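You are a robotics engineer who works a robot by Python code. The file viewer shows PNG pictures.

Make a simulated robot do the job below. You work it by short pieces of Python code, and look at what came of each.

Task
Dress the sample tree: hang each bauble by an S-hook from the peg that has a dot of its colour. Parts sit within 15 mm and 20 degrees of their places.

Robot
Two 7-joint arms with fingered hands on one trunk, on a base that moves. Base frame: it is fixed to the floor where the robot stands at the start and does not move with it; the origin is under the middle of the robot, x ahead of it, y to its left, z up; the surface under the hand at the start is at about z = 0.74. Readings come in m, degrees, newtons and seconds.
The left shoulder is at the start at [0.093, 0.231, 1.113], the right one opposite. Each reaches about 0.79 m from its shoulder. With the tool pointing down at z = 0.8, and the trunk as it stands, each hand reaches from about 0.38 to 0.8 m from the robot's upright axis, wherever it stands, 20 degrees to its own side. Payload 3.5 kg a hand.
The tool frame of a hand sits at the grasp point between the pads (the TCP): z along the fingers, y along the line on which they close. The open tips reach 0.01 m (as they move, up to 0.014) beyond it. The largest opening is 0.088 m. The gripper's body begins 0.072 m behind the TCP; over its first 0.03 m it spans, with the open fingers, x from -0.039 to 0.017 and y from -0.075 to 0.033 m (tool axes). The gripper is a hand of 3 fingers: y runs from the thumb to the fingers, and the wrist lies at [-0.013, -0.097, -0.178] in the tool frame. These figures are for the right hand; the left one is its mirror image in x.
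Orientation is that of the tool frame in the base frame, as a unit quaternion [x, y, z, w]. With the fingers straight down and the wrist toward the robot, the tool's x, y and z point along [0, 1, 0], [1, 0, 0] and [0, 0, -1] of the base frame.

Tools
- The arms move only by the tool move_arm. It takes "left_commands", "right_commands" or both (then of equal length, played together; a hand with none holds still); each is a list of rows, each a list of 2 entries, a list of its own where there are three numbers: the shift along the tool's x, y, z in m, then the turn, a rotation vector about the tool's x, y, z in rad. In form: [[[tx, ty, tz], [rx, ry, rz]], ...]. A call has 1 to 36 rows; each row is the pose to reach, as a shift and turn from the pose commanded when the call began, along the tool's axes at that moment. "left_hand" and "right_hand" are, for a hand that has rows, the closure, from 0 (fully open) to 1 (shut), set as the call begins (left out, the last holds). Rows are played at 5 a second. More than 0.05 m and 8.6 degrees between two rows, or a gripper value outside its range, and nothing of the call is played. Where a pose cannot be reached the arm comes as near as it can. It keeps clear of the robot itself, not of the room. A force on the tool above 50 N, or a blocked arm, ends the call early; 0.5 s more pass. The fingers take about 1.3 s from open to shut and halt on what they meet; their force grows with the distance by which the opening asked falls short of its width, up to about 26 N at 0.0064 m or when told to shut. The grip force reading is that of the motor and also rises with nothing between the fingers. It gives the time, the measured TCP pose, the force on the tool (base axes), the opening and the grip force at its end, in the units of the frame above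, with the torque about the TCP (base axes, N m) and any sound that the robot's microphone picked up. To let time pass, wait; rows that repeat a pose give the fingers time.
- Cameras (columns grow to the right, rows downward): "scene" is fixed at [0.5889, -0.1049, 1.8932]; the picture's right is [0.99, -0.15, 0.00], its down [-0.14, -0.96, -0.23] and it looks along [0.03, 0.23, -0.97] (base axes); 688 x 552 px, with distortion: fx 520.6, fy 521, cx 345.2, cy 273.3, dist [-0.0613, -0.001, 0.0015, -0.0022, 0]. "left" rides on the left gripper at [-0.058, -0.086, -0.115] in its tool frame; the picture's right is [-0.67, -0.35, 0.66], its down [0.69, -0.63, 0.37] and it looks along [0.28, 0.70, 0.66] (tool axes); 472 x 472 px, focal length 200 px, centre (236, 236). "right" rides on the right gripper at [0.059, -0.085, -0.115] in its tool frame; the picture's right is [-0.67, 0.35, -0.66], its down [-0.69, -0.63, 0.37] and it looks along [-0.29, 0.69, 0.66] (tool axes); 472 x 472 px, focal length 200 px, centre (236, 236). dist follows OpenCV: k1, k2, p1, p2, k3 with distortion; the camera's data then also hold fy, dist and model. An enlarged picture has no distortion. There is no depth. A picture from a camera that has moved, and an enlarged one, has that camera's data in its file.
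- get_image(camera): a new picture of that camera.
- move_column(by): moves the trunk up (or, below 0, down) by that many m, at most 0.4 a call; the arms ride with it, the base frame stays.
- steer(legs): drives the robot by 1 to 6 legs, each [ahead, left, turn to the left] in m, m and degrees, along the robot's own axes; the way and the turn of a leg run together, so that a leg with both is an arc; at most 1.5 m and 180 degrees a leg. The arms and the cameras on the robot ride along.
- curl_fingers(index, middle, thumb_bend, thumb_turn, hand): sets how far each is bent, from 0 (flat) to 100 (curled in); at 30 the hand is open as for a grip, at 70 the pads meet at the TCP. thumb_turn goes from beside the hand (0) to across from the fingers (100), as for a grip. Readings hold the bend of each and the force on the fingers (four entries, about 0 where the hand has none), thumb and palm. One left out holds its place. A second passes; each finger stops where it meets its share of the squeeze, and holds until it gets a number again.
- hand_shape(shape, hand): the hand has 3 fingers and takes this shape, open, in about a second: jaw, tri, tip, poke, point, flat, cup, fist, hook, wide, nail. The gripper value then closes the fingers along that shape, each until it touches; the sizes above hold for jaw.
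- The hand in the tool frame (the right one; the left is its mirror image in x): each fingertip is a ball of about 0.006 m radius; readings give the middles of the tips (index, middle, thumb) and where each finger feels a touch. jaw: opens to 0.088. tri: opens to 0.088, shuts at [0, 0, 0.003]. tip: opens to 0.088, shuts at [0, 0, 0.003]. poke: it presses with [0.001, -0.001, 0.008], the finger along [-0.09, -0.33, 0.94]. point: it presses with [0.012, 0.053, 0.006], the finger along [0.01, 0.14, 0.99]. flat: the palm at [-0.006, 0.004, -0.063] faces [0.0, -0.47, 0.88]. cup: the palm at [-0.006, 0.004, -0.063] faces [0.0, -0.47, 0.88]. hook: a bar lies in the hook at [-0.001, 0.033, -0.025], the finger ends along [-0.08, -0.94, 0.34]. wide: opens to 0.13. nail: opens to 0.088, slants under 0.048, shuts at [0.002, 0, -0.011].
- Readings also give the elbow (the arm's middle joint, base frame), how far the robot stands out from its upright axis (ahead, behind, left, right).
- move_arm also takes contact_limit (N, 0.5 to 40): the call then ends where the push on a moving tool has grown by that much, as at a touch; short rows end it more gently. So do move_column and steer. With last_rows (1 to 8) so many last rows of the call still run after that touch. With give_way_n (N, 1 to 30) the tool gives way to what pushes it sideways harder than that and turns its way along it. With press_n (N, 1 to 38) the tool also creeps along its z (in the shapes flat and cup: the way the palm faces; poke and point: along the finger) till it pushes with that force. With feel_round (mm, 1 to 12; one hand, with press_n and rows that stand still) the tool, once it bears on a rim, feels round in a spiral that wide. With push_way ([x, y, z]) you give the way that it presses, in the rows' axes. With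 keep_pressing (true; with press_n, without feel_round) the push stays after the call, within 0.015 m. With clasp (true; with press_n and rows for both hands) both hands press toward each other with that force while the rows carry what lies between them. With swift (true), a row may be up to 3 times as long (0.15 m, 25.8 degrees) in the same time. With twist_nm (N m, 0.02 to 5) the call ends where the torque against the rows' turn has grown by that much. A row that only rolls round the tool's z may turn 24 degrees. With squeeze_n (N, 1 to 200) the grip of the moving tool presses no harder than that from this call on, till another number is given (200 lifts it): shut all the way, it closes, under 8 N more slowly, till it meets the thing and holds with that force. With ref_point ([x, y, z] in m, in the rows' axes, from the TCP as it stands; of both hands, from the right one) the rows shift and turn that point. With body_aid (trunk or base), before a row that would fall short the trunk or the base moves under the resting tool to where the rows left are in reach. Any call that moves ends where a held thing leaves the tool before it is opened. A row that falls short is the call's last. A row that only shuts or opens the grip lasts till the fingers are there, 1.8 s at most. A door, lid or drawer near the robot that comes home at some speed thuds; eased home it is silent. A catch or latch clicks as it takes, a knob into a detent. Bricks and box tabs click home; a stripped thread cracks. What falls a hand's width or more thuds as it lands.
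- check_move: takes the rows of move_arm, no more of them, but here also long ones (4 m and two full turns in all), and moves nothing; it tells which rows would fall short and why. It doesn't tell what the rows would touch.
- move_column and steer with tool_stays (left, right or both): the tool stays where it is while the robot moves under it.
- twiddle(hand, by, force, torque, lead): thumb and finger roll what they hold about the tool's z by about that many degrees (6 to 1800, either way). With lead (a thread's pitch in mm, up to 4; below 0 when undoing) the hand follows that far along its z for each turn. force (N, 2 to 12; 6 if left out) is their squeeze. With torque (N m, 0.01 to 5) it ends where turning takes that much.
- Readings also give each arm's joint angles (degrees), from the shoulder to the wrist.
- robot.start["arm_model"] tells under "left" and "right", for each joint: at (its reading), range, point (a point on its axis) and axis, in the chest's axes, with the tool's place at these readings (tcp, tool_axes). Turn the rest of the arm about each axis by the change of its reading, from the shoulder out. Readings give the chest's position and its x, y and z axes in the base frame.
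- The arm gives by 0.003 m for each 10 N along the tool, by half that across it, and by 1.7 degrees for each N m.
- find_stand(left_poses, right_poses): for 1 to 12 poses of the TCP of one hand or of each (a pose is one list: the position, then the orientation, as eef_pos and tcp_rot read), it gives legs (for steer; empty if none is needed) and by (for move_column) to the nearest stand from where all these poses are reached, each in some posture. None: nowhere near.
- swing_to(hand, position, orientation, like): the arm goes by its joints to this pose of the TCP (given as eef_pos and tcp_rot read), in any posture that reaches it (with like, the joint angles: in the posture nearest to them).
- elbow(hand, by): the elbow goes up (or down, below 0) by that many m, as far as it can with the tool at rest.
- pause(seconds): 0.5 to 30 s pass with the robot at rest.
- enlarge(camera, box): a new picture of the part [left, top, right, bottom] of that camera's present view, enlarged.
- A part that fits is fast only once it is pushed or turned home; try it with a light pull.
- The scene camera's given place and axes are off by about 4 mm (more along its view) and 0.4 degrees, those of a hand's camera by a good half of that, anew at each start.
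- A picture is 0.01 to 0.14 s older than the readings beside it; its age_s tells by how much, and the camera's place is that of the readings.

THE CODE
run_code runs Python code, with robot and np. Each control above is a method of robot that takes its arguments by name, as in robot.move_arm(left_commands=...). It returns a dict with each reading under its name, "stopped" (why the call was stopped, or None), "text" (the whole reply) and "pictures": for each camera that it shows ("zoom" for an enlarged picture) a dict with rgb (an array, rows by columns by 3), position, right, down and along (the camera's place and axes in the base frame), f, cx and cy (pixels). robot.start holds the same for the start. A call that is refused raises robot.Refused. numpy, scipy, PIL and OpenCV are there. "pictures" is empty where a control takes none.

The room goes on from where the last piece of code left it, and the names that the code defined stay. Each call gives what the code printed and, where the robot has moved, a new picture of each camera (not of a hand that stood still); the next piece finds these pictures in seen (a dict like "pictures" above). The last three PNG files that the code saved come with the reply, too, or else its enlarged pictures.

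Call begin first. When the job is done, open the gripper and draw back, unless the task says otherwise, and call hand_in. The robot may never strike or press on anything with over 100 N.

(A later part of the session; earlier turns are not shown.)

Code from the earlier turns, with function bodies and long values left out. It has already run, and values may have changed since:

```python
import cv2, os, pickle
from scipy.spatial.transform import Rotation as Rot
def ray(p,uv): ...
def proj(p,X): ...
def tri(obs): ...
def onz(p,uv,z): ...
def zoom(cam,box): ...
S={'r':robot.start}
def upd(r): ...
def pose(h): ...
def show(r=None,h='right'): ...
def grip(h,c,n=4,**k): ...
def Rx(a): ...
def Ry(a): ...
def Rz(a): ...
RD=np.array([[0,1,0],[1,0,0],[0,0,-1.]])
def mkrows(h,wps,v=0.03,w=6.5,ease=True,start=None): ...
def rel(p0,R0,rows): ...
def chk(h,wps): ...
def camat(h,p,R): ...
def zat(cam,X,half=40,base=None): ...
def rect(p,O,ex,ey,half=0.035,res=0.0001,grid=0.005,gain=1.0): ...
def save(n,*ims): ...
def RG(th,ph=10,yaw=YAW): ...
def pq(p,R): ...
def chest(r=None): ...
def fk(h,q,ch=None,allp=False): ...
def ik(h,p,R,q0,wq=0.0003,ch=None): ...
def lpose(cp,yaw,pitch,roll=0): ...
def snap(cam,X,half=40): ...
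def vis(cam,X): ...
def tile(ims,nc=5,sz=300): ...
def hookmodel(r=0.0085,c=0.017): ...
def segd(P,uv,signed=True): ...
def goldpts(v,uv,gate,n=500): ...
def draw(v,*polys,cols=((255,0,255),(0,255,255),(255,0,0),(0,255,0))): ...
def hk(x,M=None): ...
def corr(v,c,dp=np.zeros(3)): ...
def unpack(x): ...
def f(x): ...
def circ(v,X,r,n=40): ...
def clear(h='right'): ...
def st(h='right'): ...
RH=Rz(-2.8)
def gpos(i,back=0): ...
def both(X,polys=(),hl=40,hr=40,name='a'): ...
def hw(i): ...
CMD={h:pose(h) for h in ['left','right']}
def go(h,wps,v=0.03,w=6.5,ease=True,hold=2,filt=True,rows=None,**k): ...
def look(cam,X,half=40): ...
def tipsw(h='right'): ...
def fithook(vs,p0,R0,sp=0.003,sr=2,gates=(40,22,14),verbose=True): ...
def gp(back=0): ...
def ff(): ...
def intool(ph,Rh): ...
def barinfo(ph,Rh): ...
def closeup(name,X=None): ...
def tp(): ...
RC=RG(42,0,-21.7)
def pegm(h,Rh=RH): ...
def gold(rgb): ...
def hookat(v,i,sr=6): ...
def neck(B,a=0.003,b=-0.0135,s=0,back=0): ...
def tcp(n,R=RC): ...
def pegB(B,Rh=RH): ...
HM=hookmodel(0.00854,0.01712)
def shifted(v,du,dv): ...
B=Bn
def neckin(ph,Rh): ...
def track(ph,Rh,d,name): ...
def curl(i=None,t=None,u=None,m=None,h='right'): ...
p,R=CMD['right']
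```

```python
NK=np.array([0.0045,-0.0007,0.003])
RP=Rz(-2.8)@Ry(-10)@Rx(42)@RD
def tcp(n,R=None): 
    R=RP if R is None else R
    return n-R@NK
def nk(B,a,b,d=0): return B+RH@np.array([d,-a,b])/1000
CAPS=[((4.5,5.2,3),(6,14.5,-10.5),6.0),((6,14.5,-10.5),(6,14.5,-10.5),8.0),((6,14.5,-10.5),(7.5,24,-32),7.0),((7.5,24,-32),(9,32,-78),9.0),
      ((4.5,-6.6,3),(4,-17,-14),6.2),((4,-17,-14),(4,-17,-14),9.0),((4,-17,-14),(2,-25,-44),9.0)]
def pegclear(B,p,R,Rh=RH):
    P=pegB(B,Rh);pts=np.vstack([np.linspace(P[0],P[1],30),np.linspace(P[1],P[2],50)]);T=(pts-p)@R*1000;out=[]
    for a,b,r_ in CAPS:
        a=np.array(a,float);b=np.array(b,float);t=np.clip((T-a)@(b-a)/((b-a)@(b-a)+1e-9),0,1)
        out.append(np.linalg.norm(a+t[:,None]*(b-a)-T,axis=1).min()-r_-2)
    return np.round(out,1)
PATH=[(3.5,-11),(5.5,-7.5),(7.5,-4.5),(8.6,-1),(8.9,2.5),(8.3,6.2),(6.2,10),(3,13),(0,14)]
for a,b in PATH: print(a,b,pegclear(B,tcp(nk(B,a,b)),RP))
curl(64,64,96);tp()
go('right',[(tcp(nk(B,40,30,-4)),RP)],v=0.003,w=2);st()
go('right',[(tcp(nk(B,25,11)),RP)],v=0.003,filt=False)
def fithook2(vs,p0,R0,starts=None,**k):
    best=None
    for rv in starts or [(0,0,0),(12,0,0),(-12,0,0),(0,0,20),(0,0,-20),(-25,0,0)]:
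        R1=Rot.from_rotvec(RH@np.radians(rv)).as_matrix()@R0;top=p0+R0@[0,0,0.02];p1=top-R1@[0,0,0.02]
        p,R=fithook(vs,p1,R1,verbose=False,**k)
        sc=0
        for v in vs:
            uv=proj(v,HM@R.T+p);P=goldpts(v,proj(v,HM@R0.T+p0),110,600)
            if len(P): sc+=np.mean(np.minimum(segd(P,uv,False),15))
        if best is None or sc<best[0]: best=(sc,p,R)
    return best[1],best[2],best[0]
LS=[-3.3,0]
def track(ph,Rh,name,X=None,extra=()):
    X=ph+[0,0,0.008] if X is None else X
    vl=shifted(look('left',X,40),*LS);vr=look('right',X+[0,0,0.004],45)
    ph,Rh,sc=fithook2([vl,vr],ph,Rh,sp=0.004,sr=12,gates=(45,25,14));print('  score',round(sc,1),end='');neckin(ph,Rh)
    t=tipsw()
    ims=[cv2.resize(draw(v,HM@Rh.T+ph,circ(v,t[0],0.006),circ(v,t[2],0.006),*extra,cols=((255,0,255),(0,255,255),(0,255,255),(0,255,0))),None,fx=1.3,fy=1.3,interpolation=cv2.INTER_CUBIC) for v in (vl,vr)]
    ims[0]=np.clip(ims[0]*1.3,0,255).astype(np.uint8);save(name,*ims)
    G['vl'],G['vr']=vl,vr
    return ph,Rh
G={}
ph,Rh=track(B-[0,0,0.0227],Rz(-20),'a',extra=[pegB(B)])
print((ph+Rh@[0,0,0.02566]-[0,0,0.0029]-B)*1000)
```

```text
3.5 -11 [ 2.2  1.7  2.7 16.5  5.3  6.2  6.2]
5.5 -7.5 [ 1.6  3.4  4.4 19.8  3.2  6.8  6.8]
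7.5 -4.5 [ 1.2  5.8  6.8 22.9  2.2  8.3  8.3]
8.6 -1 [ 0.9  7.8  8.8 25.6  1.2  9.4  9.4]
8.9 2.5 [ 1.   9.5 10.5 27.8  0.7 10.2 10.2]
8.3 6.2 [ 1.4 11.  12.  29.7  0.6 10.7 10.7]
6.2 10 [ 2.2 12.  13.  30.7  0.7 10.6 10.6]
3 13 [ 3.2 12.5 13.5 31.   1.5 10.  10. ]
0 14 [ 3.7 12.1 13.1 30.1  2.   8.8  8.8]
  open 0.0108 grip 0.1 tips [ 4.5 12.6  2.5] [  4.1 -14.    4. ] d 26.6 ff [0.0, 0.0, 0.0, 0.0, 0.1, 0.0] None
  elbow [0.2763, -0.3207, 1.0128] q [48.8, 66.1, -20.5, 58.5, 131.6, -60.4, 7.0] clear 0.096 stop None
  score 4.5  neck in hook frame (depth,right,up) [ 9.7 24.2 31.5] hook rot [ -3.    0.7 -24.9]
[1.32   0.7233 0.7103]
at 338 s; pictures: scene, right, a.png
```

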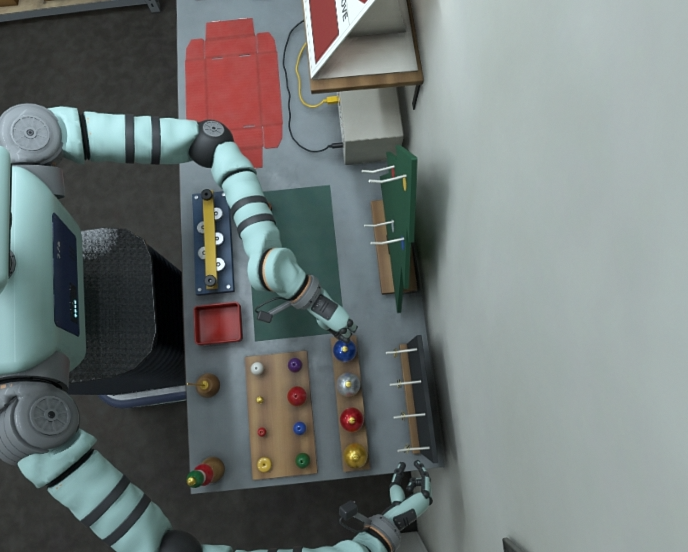

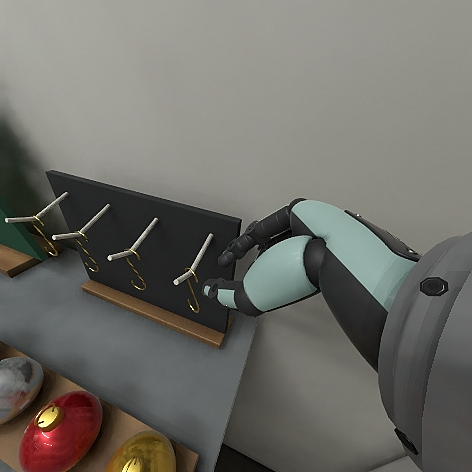

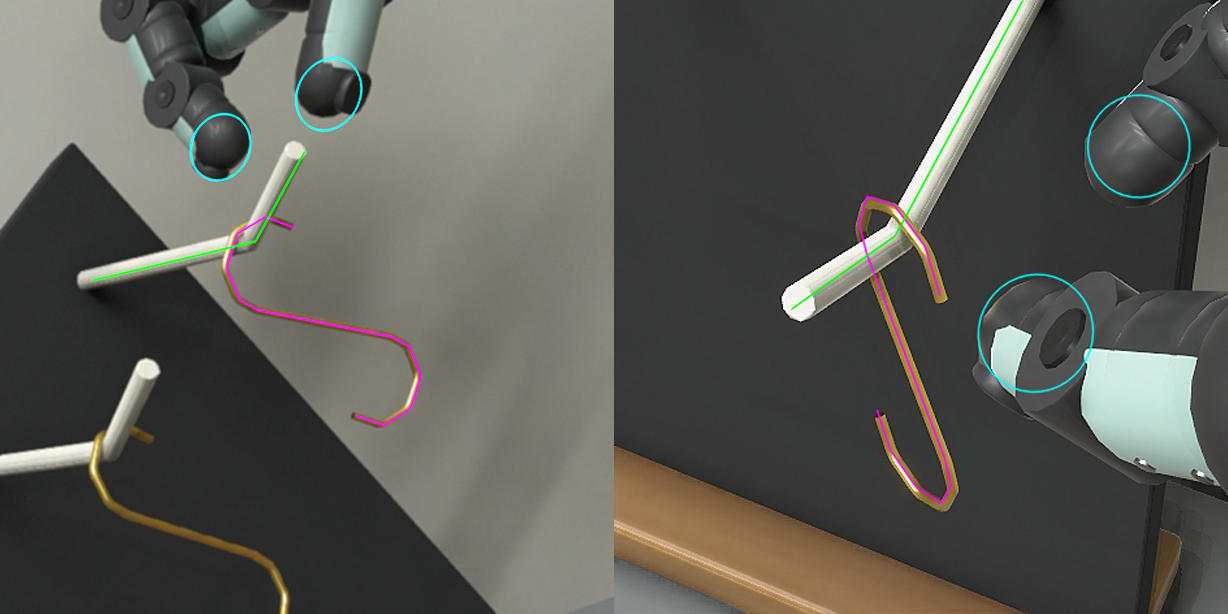

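```python
B=B+np.array([0.0004,0.0002,0.0004])
go('right',[(tcp(nk(B,3.5,-11,-0.5)),RP)],v=0.002,filt=False,contact_limit=3);tp();st()
curl(71.2,71.2,96);tp()
ph,Rh=track(ph,Rh,'a',extra=[pegB(B)])
def step(a,b,d=0,v=0.0008):
    go('right',[(tcp(nk(B,a,b,d)),RP)],v=v,filt=False,ease=False);tp()
step(5.5,-7.5);ph,Rh=track(ph,Rh,'b',extra=[pegB(B)])
step(7.5,-4.5);ph,Rh=track(ph,Rh,'c',extra=[pegB(B)])
```

```text
open 0.0112 grip 0.0 tips [ 4.5 12.6  2.5] [  4.1 -14.    4. ] d 26.6 ff [0.0, 0.0, 0.1, 0.0, 0.1, 0.1] None
  elbow [0.276, -0.3122, 0.9897] q [46.4, 62.0, -22.0, 62.2, 126.0, -53.2, 6.6] clear 0.075 stop None
  open 0.0 grip 0.1 tips [4.8 5.1 2.5] [ 3.6 -5.9  2.6] d 11.1 ff [0.0, 0.1, 0.1, 0.0, 0.1, 0.1] None
  score 4.9  neck in hook frame (depth,right,up) [ 0.9  3.7 11.8] hook rot [ -3.1   0.6 -26. ]
   >> right_touch: [[0.0089, 0.0027, 0.0027], -, -]
  open 0.0 grip 0.4 tips [5.6 3.5 3.4] [ 5.3 -5.   3.1] d 8.5 ff [0.6, 0.1, 0.0, 0.0, 0.0, 0.0] [[0.0089, 0.0027, 0.0027], None, None]
  score 6.2  neck in hook frame (depth,right,up) [ 0.5  0.3 14.5] hook rot [ -5.7  -3.  -14.1]
  open 0.0 grip 0.1 tips [4.  3.8 2.7] [ 4.1 -6.   2.7] d 9.8 ff [0.1, 0.1, 0.0, 0.0, 0.0, 0.0] None
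  score 5.4  neck in hook frame (depth,right,up) [ 0.6  1.5 15. ] hook rot [-14.2  -3.6  -8.3]
at 349 s; pictures: scene, right, a.png, b.png, c.png
```

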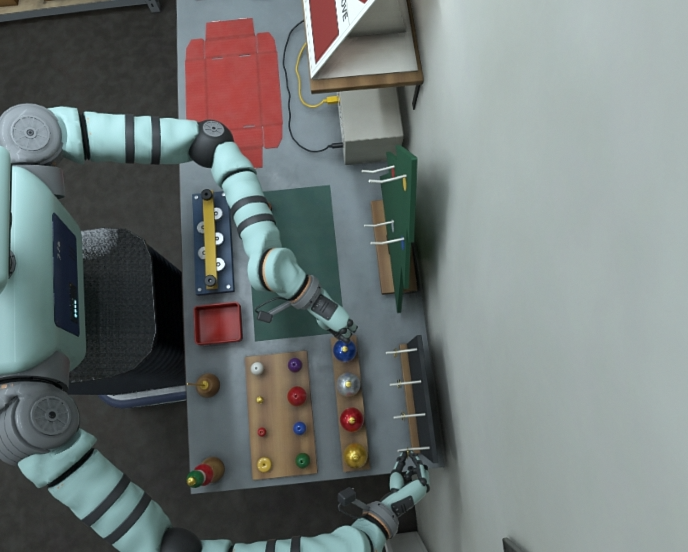

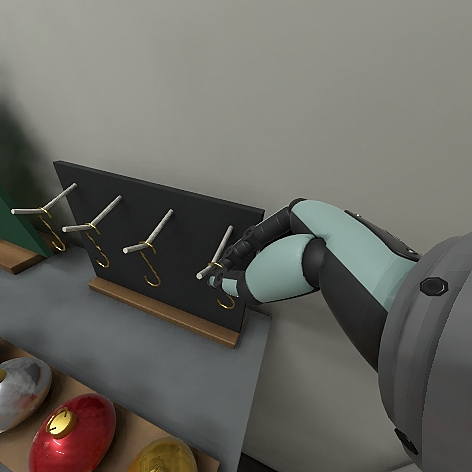

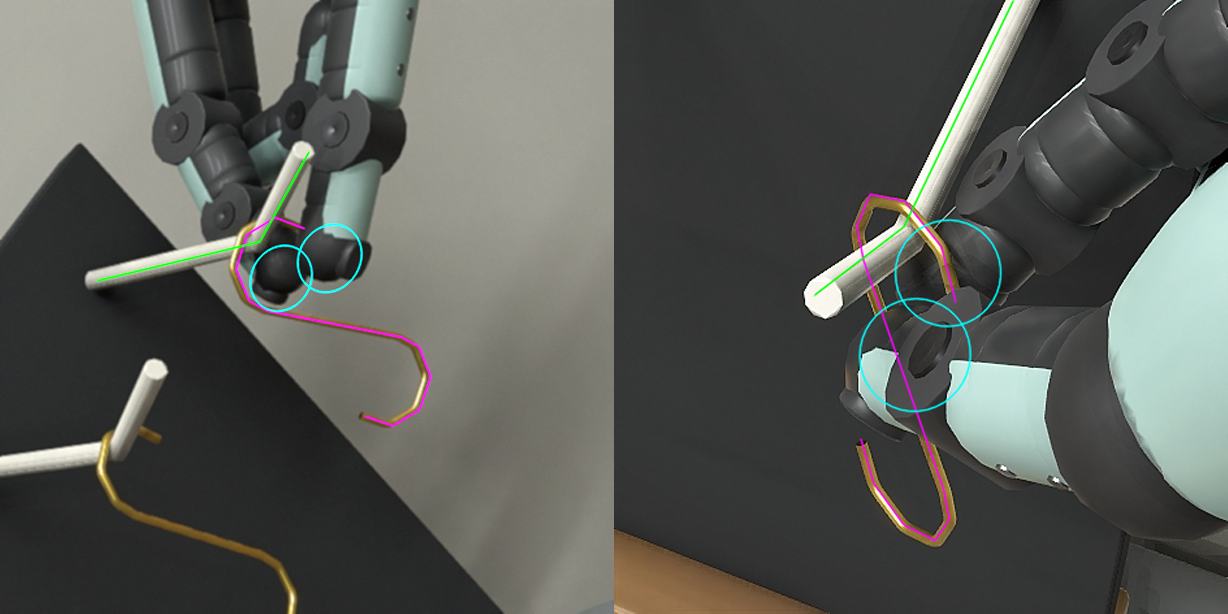

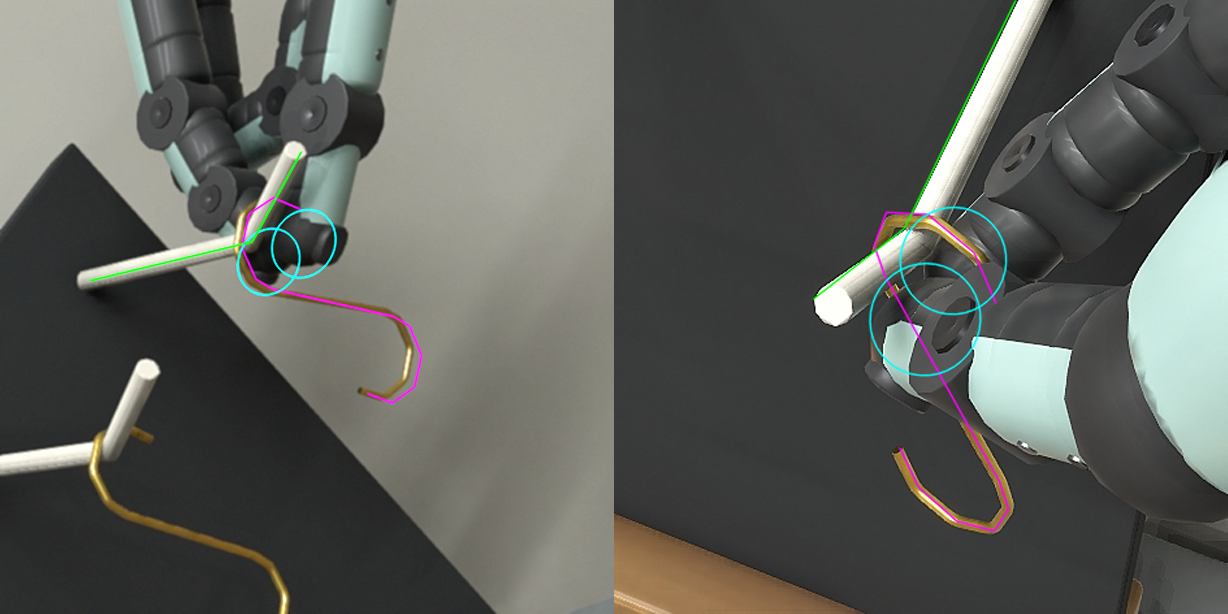

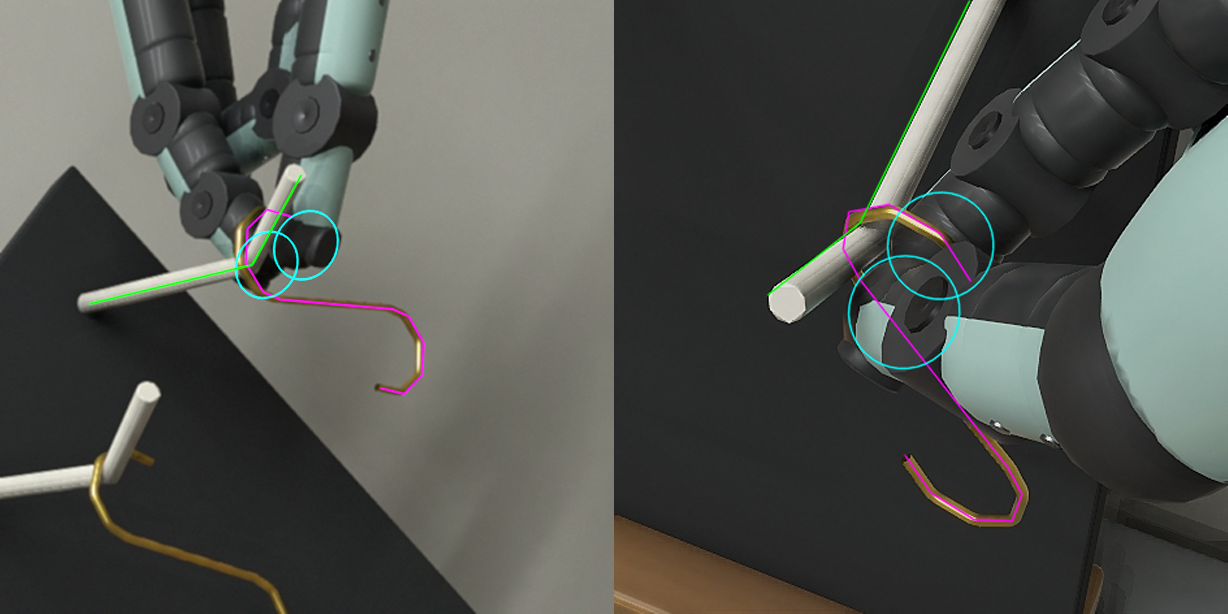

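```python
curl(70.6,70.6,96);tp()
step(9.3,-1.5);ph,Rh=track(ph,Rh,'a',extra=[pegB(B)])
step(9.8,2.0);ph,Rh=track(ph,Rh,'b',extra=[pegB(B)])
```

```text
open 0.0 grip 0.3 tips [5.3 3.5 2.3] [ 3.8 -8.4  2.9] d 12.0 ff [0.7, 0.0, 0.1, 0.0, 0.1, 0.1] [[0.0082, 0.0031, 0.0045], None, None]
  open 0.0 grip 0.0 tips [5.2 5.2 3.1] [ 3.8 -8.4  2.9] d 13.7 ff [0.1, 0.0, 0.0, 0.0, 0.0, 0.1] None
  score 5.3  neck in hook frame (depth,right,up) [-0.6  4.9 20.4] hook rot [ 2.2 -4.4 -7.1]
   >> right_touch: [[0.0084, 0.0059, 0.0089], -, -]
  open 0.0 grip 0.1 tips [5.2 5.2 3.1] [ 3.8 -8.4  2.9] d 13.7 ff [0.6, 0.0, 0.0, 0.1, 0.0, 0.0] [[0.0084, 0.0059, 0.0089], None, None]
  score 6.1  neck in hook frame (depth,right,up) [-0.   4.9 20.5] hook rot [-11.1  -6.3   1.3]
at 354 s; pictures: scene, right, a.png, b.png
```

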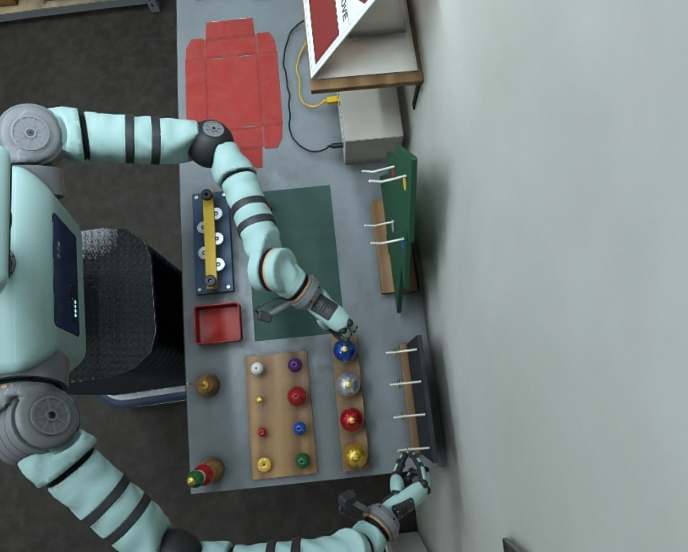

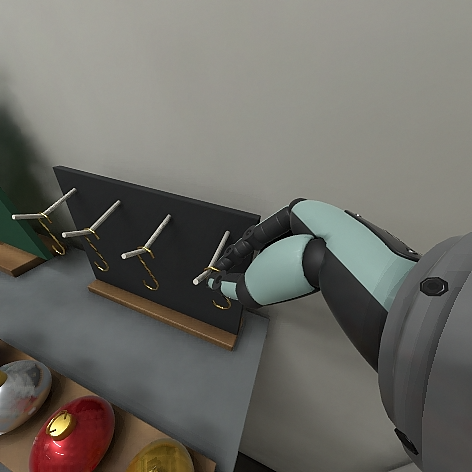

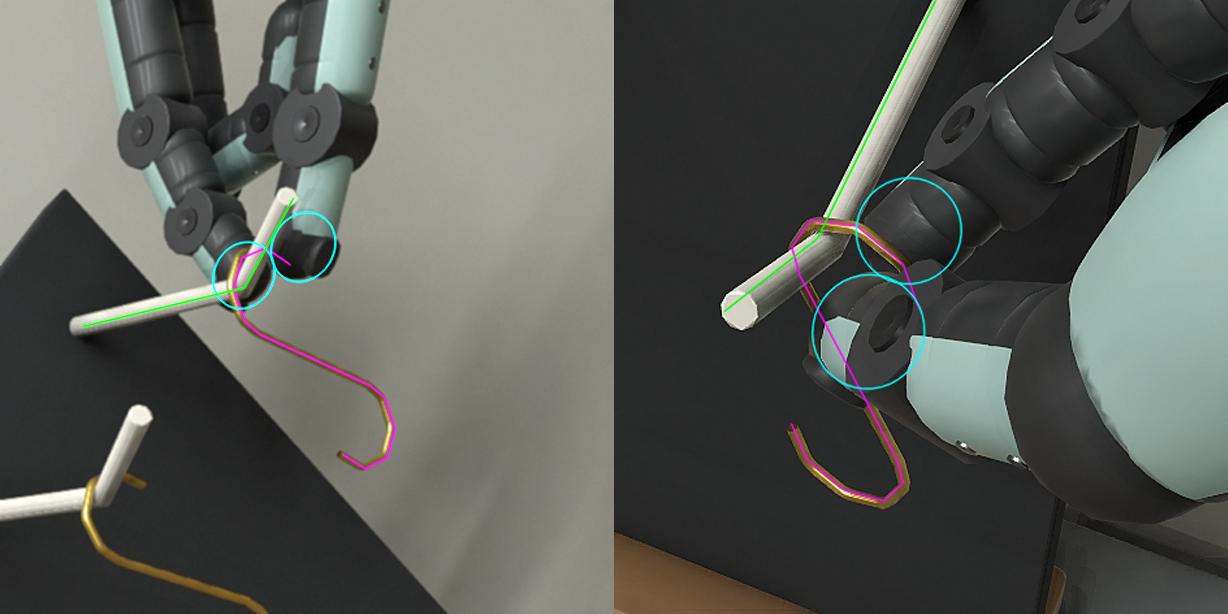

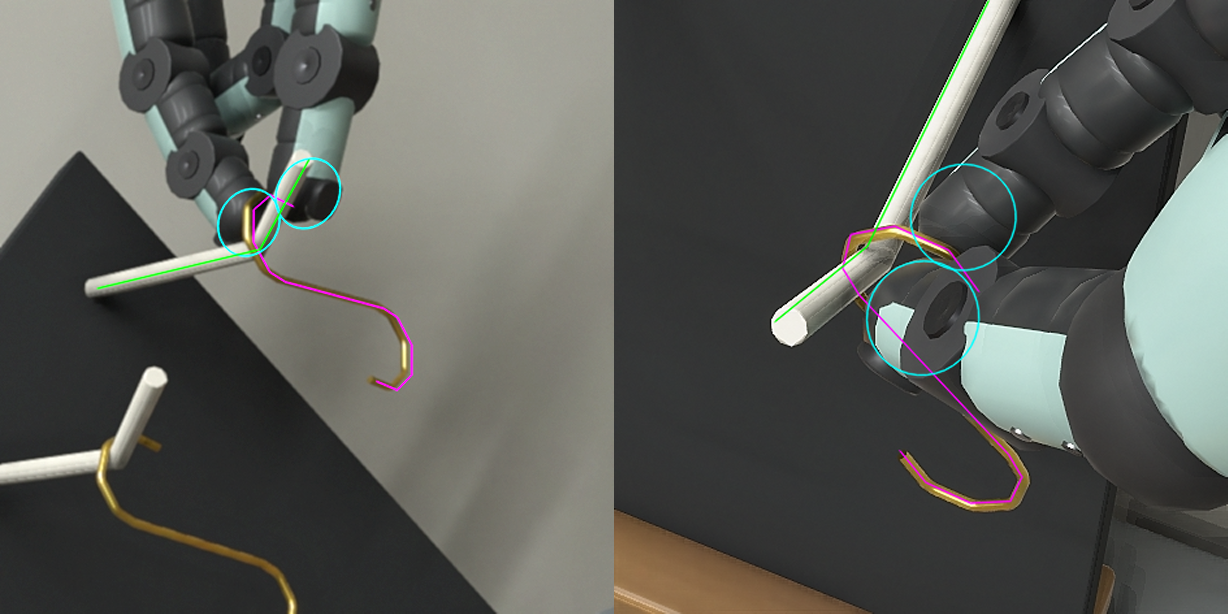

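```python
curl(None,71.4,None);tp()
ph,Rh=track(ph,Rh,'a',extra=[pegB(B)])
step(9.5,6.0);ph,Rh=track(ph,Rh,'b',extra=[pegB(B)])
```

```text
open 0.0 grip 0.2 tips [4.4 6.1 3.9] [ 5.  -6.1  3.3] d 12.2 ff [1.0, 0.0, 0.1, 0.0, 0.4, 0.0] [[0.0071, 0.0054, 0.0071], None, [0.0041, 0.0003, 0.0008]]
  score 5.4  neck in hook frame (depth,right,up) [-0.3  3.3 19.1] hook rot [-5.  -8.2  3.2]
  open 0.0032 grip 0.0 tips [ 7.  12.3  5.3] [ 4.8 -4.5  3. ] d 17.1 ff [0.0, 0.1, 0.1, 0.1, 0.1, 0.0] None
  score 4.2  neck in hook frame (depth,right,up) [ 3.5  7.8 30. ] hook rot [1.  1.  6.1]
at 358 s; pictures: scene, right, a.png, b.png
```

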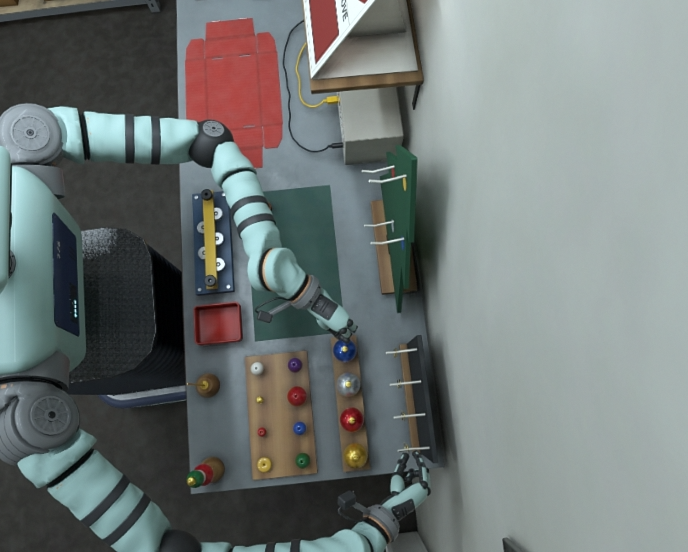

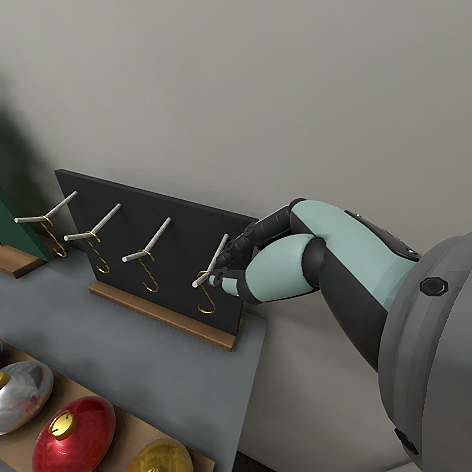

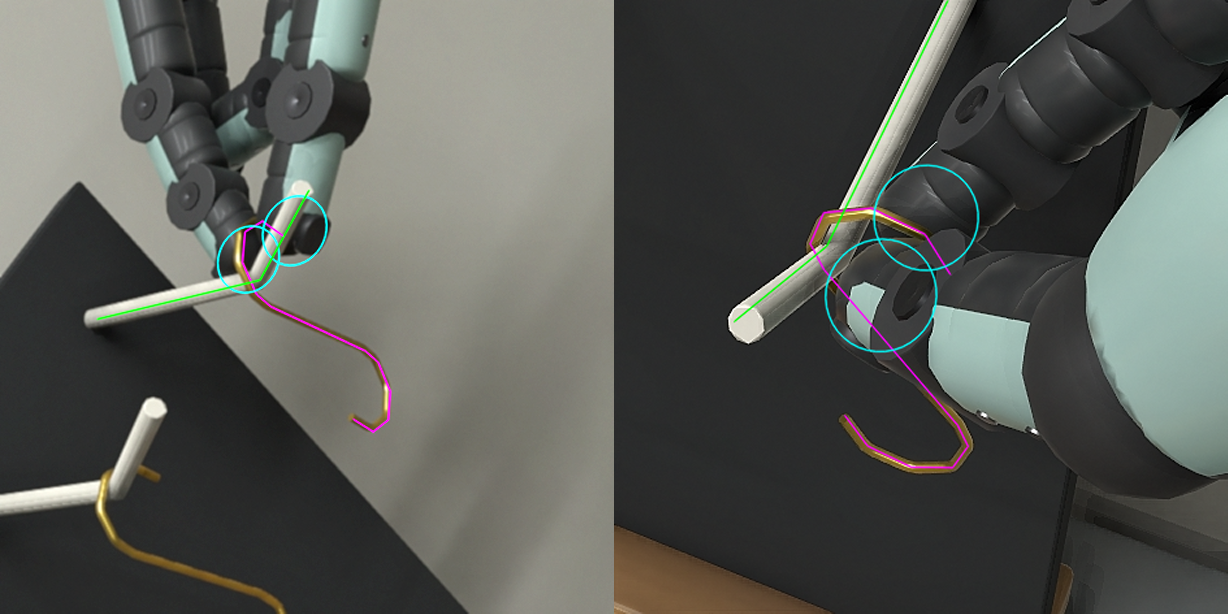

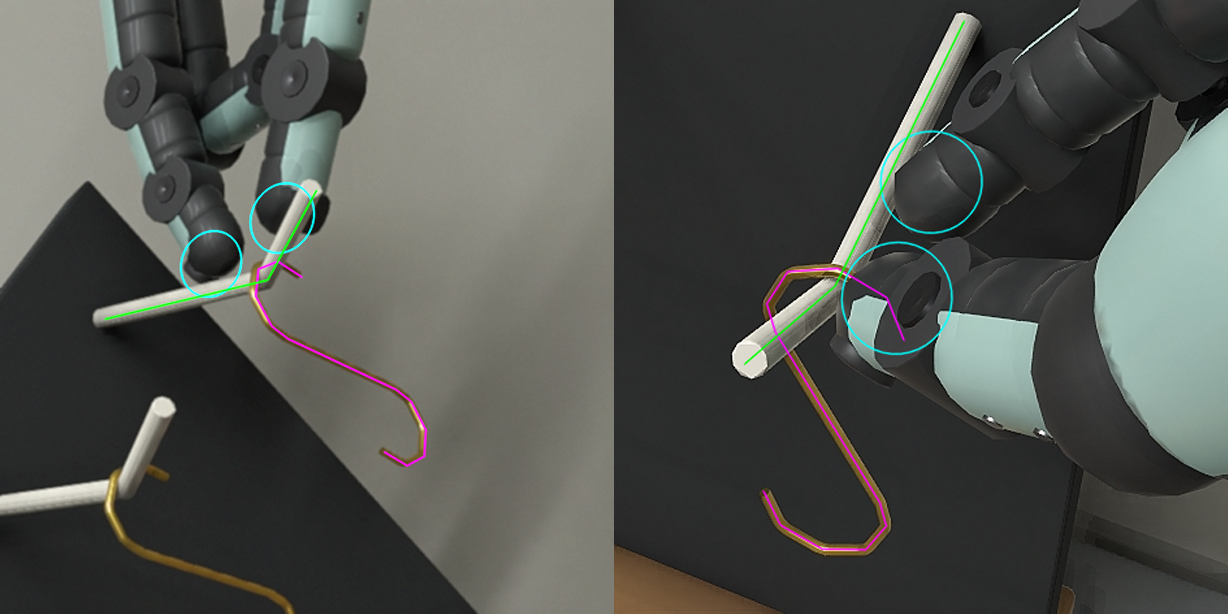

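```python
go('right',[(tcp(nk(B,16,14)),RP)],v=0.002,filt=False);tp()
go('right',[(tcp(nk(B,35,30)),RP)],v=0.004);tp()
upd(robot.hand_shape(shape='tip',hand='right')) if False else None
go('right',[(tcp(nk(B,45,60,-45)),RP)],v=0.008)
upd(robot.hand_shape(shape='tip',hand='right'))
go('right',None,rows=[CMD['right']]*4,filt=False,right_hand=0.86,squeeze_n=5);tp()
NK=np.array([0.0005,-0.0008,0.0034])
def RQ(th,pitch=10,yaw=-2.8): return Rz(yaw)@Ry(-pitch)@Rx(th)@RD
r=upd(robot.elbow(hand='right',by=0.03));st()
go('right',[(tcp(nk(B,38,45,-15),RQ(25)),RQ(25))],v=0.006,w=2.5);st()
go('right',[(tcp(nk(B,25,0,0),RQ(25)),RQ(25))],v=0.004);st()
ph,Rh=track(B-[0,0,0.0227],RH,'a',extra=[pegB(B)])
print((ph+Rh@[0,0,0.02566]-[0,0,0.0029]-B)*1000)
```

```text
open 0.0038 grip 0.0 tips [ 7.  12.3  5.3] [ 4.8 -4.5  3. ] d 17.1 ff [0.1, 0.1, 0.0, 0.0, 0.0, 0.1] None
  open 0.0038 grip 0.1 tips [ 7.  12.3  5.3] [ 4.8 -4.5  3. ] d 17.1 ff [0.1, 0.0, 0.0, 0.0, 0.0, 0.0] None
  open 0.0095 grip 0.1 tips [ 1.  10.6  3.3] [  0.8 -12.4   3.1] d 23.0 ff [0.0, 0.0, 0.0, 0.0, 0.0, 0.0] None
  elbow [0.2308, -0.361, 1.0654] q [44.3, 81.9, -30.8, 73.2, 145.9, -49.5, 4.2] clear 0.152 stop None
  elbow [0.2542, -0.3466, 1.0819] q [57.7, 82.0, -44.6, 76.7, 119.1, -43.8, 19.3] clear 0.156 stop None
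  elbow [0.2719, -0.3364, 1.057] q [56.9, 75.6, -45.8, 72.6, 114.7, -40.4, 17.2] clear 0.132 stop None
  score 4.5  neck in hook frame (depth,right,up) [-3.1 23.8 23.8] hook rot [0.7 0.7 6.3]
[ 0.4138 -0.7527 -0.4625]
at 377 s; pictures: scene, right, a.png
```

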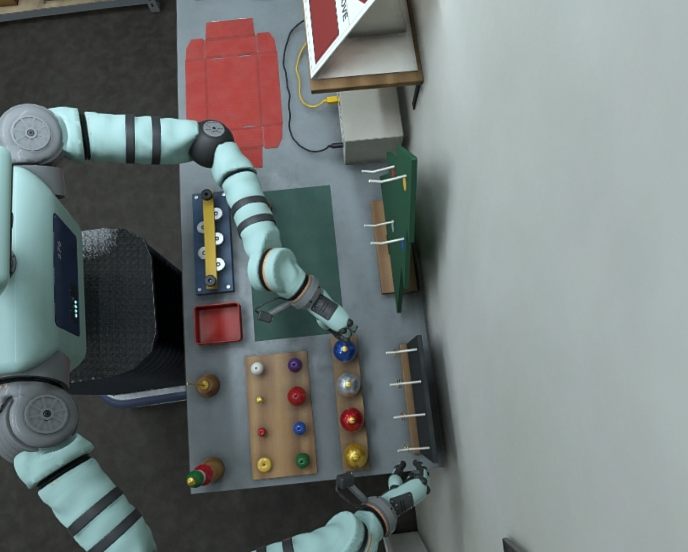

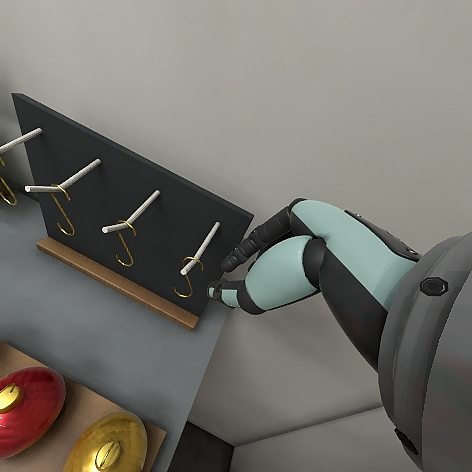

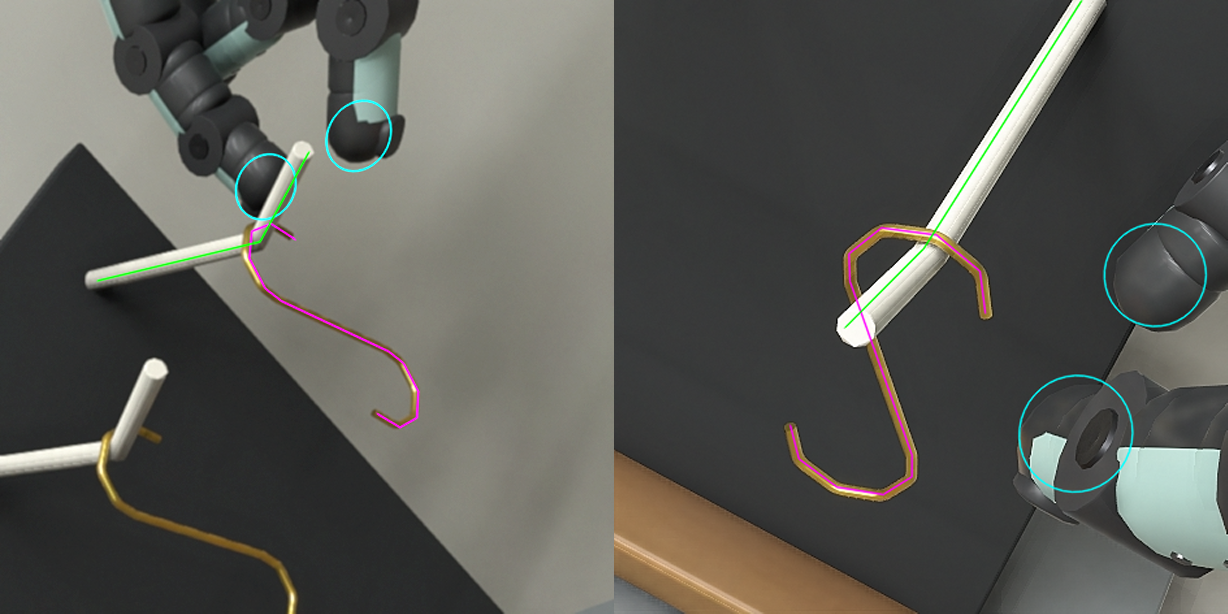

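```python
B=B+np.array([0.0002,-0.0006,-0.0003])
R25=RQ(25)
go('right',[(tcp(nk(B,14,-22,0.5),R25),R25),(tcp(nk(B,0.5,-39.6,0.5),R25),R25)],v=0.002,ease=False,filt=False,contact_limit=3);tp();st()
ph,Rh=track(ph,Rh,'a',X=ph,extra=[pegB(B)])
go('right',None,rows=[CMD['right']]*6,filt=False,right_hand=1.0,squeeze_n=1.5);tp()
ph,Rh=track(ph,Rh,'b',X=ph,extra=[pegB(B)])
def thof(al): return float(np.interp(al,[0,60,180],[25,5,5]))
def Dof(al): return float(np.interp(al,[0,30,180],[39.6,38.3,38.3]))
def arcpose(B,al,D=None,d=0.5):
    D=D or Dof(al);R=RQ(thof(al));return tcp(nk(B,D*np.sin(np.radians(al)),-D*np.cos(np.radians(al)),d),R),R
def arc(B,a0,a1,dpr=2.5):
    n=int(np.ceil(abs(a1-a0)/dpr));return go('right',None,rows=[arcpose(B,a) for a in np.linspace(a0,a1,n+1)[1:]],filt=False)
def guess(B,al):
    R=RH@Rx(-al);n=nk(B,38.3*np.sin(np.radians(al)),-38.3*np.cos(np.radians(al)));return n-R@[0,0,-0.0175],R
def pegin(ph,Rh): print('  peg in hook frame',((Rh.T@(B-ph))*[1000,-1000,1000]).round(1))
arc(B,0,30);tp();st()
ph,Rh=guess(B,30);ph,Rh=track(ph,Rh,'c',X=ph,extra=[pegB(B)]);pegin(ph,Rh)
```

```text
open 0.0095 grip 0.0 tips [ 1.  10.6  3.3] [  0.8 -12.4   3.1] d 23.0 ff [0.1, 0.0, 0.0, 0.0, 0.1, 0.0] None
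  elbow [0.2775, -0.3317, 1.0397] q [55.2, 72.2, -48.0, 73.6, 108.2, -34.8, 19.4] clear 0.117 stop None
  score 5.1  neck in hook frame (depth,right,up) [  0.6   1.2 -16.5] hook rot [0.8 0.3 5.2]
  open 0.0 grip 2.0 tips [1.6 6.1 3. ] [-0.3 -4.5  2. ] d 10.8 ff [0.0, 0.1, 0.1, 0.0, 0.1, 0.1] None
  score 5.4  neck in hook frame (depth,right,up) [  1.9   0.4 -15.5] hook rot [-1.1 -0.1  3.8]
  open 0.0 grip 1.4 tips [1.6 6.1 3. ] [-0.3 -4.5  2. ] d 10.8 ff [0.1, 0.0, 0.0, 0.0, 0.0, 0.1] None
  elbow [0.2795, -0.3329, 1.0629] q [60.4, 75.8, -55.3, 77.5, 93.8, -35.1, 31.7] clear 0.134 stop None
  score 4.8  neck in hook frame (depth,right,up) [  3.5  -1.2 -15.2] hook rot [-33.7   2.    2.7]
  peg in hook frame [ 0.7  0.5 22.1]
at 388 s; pictures: scene, right, a.png, b.png, c.png
```

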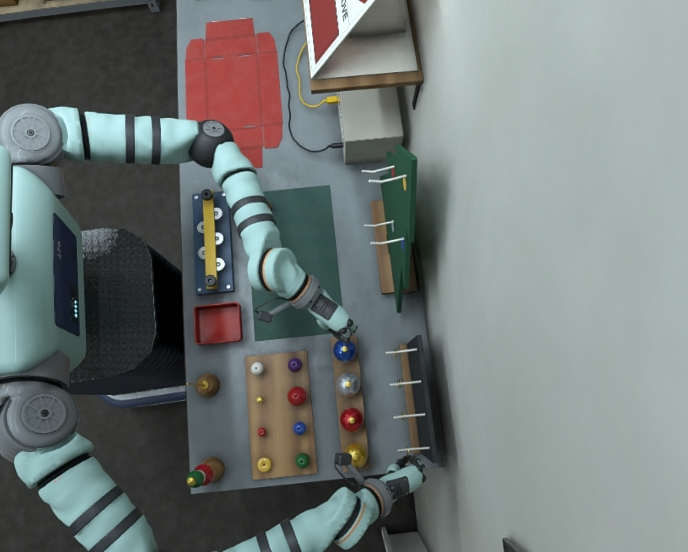

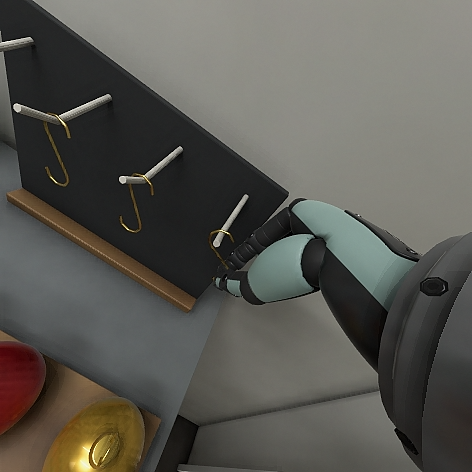

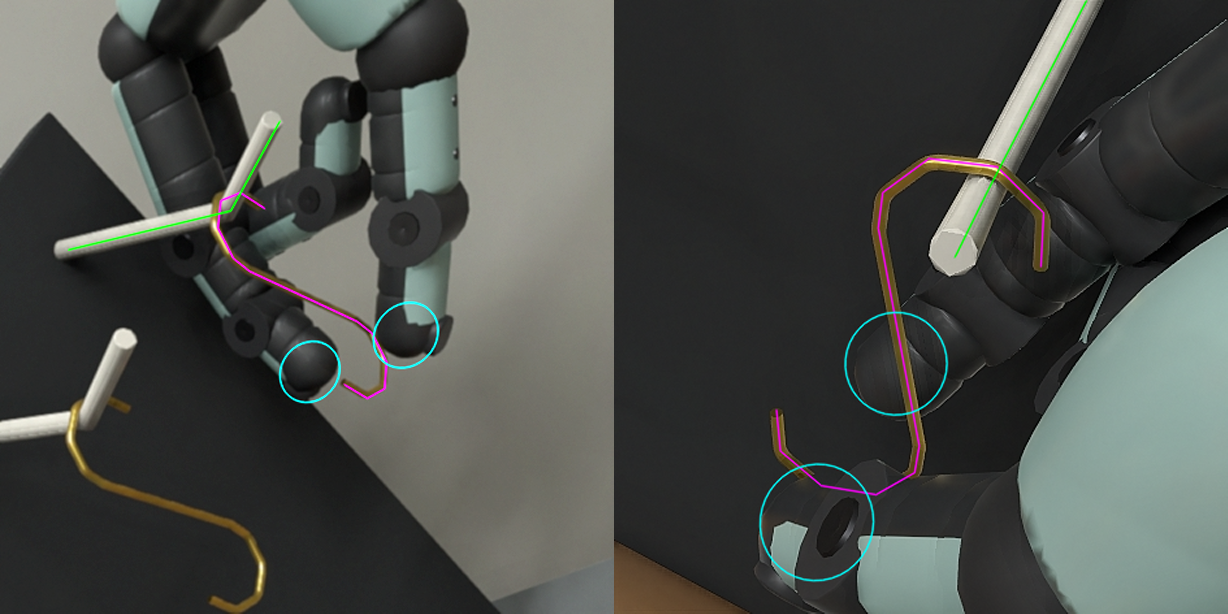

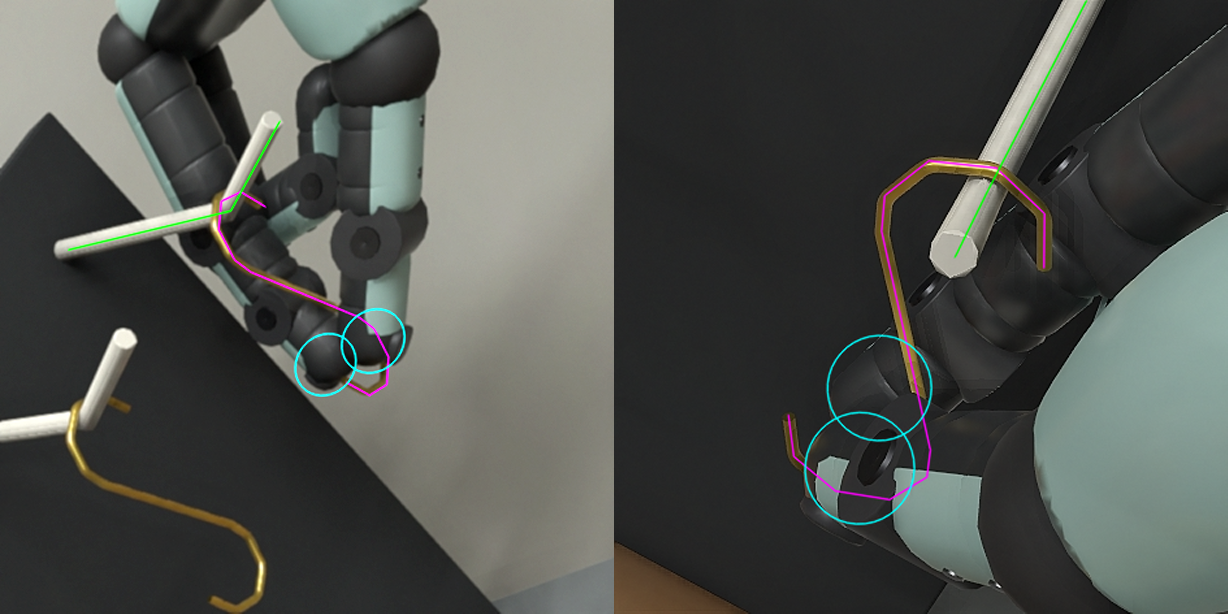

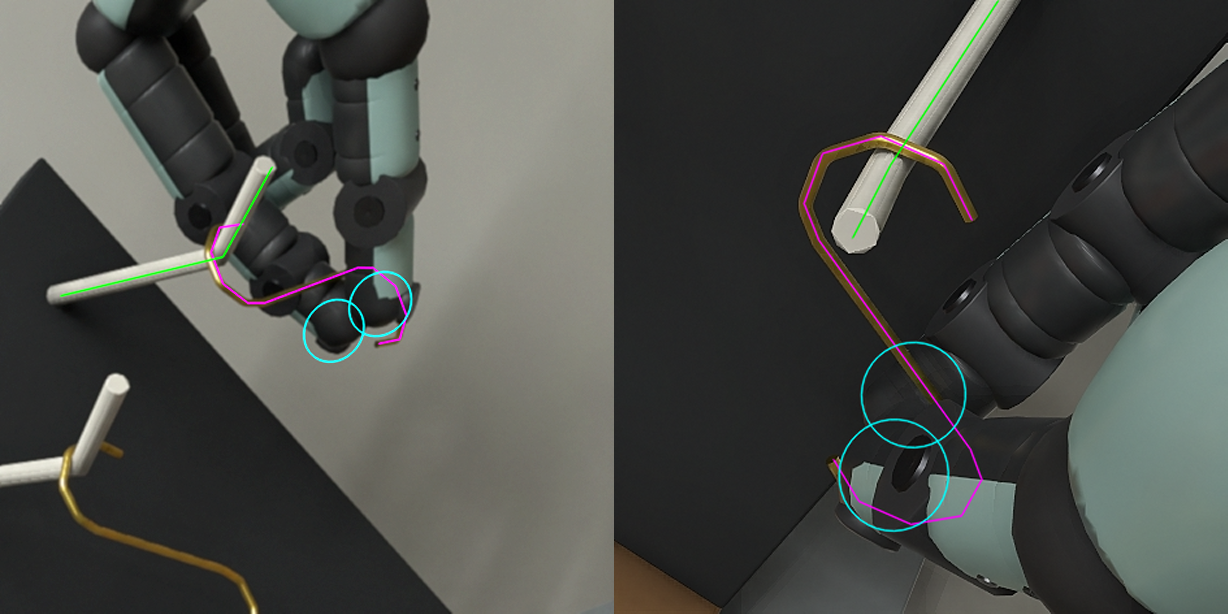

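```python
def Dof(al): return float(np.interp(al,[0,30,60,180],[39.6,38.6,39.0,39.0]))
for a0,a1,nm in [(30,60,'a'),(60,85,'b')]:
    arc(B,a0,a1);tp();st()
    ph,Rh=guess(B,a1+3);ph,Rh=track(ph,Rh,nm,X=ph,extra=[pegB(B)]);pegin(ph,Rh)
```

```text
open 0.0 grip 1.5 tips [1.6 6.1 3. ] [-0.3 -2.5  2.7] d 8.8 ff [0.0, 0.0, 0.0, 0.1, 0.0, 0.0] None
  elbow [0.2798, -0.3325, 1.0779] q [63.9, 77.5, -57.6, 81.2, 80.3, -41.6, 43.7] clear 0.144 stop None
  score 4.1  neck in hook frame (depth,right,up) [  4.   -1.  -17.1] hook rot [-64.    1.6   1.4]
  peg in hook frame [ 0.6  0.8 21.2]
  open 0.0 grip 1.6 tips [1.6 6.1 3. ] [-0.3 -2.5  2.7] d 8.8 ff [0.1, 0.0, 0.0, 0.1, 0.0, 0.0] None
  elbow [0.2798, -0.3334, 1.0828] q [65.0, 78.7, -57.1, 81.4, 83.1, -43.3, 42.3] clear 0.149 stop None
  score 4.9  neck in hook frame (depth,right,up) [  2.4  -2.  -17.1] hook rot [-91.8  -7.1  -7.5]
  peg in hook frame [-0.2  2.2 21.6]
at 393 s; pictures: scene, right, a.png, b.png
```

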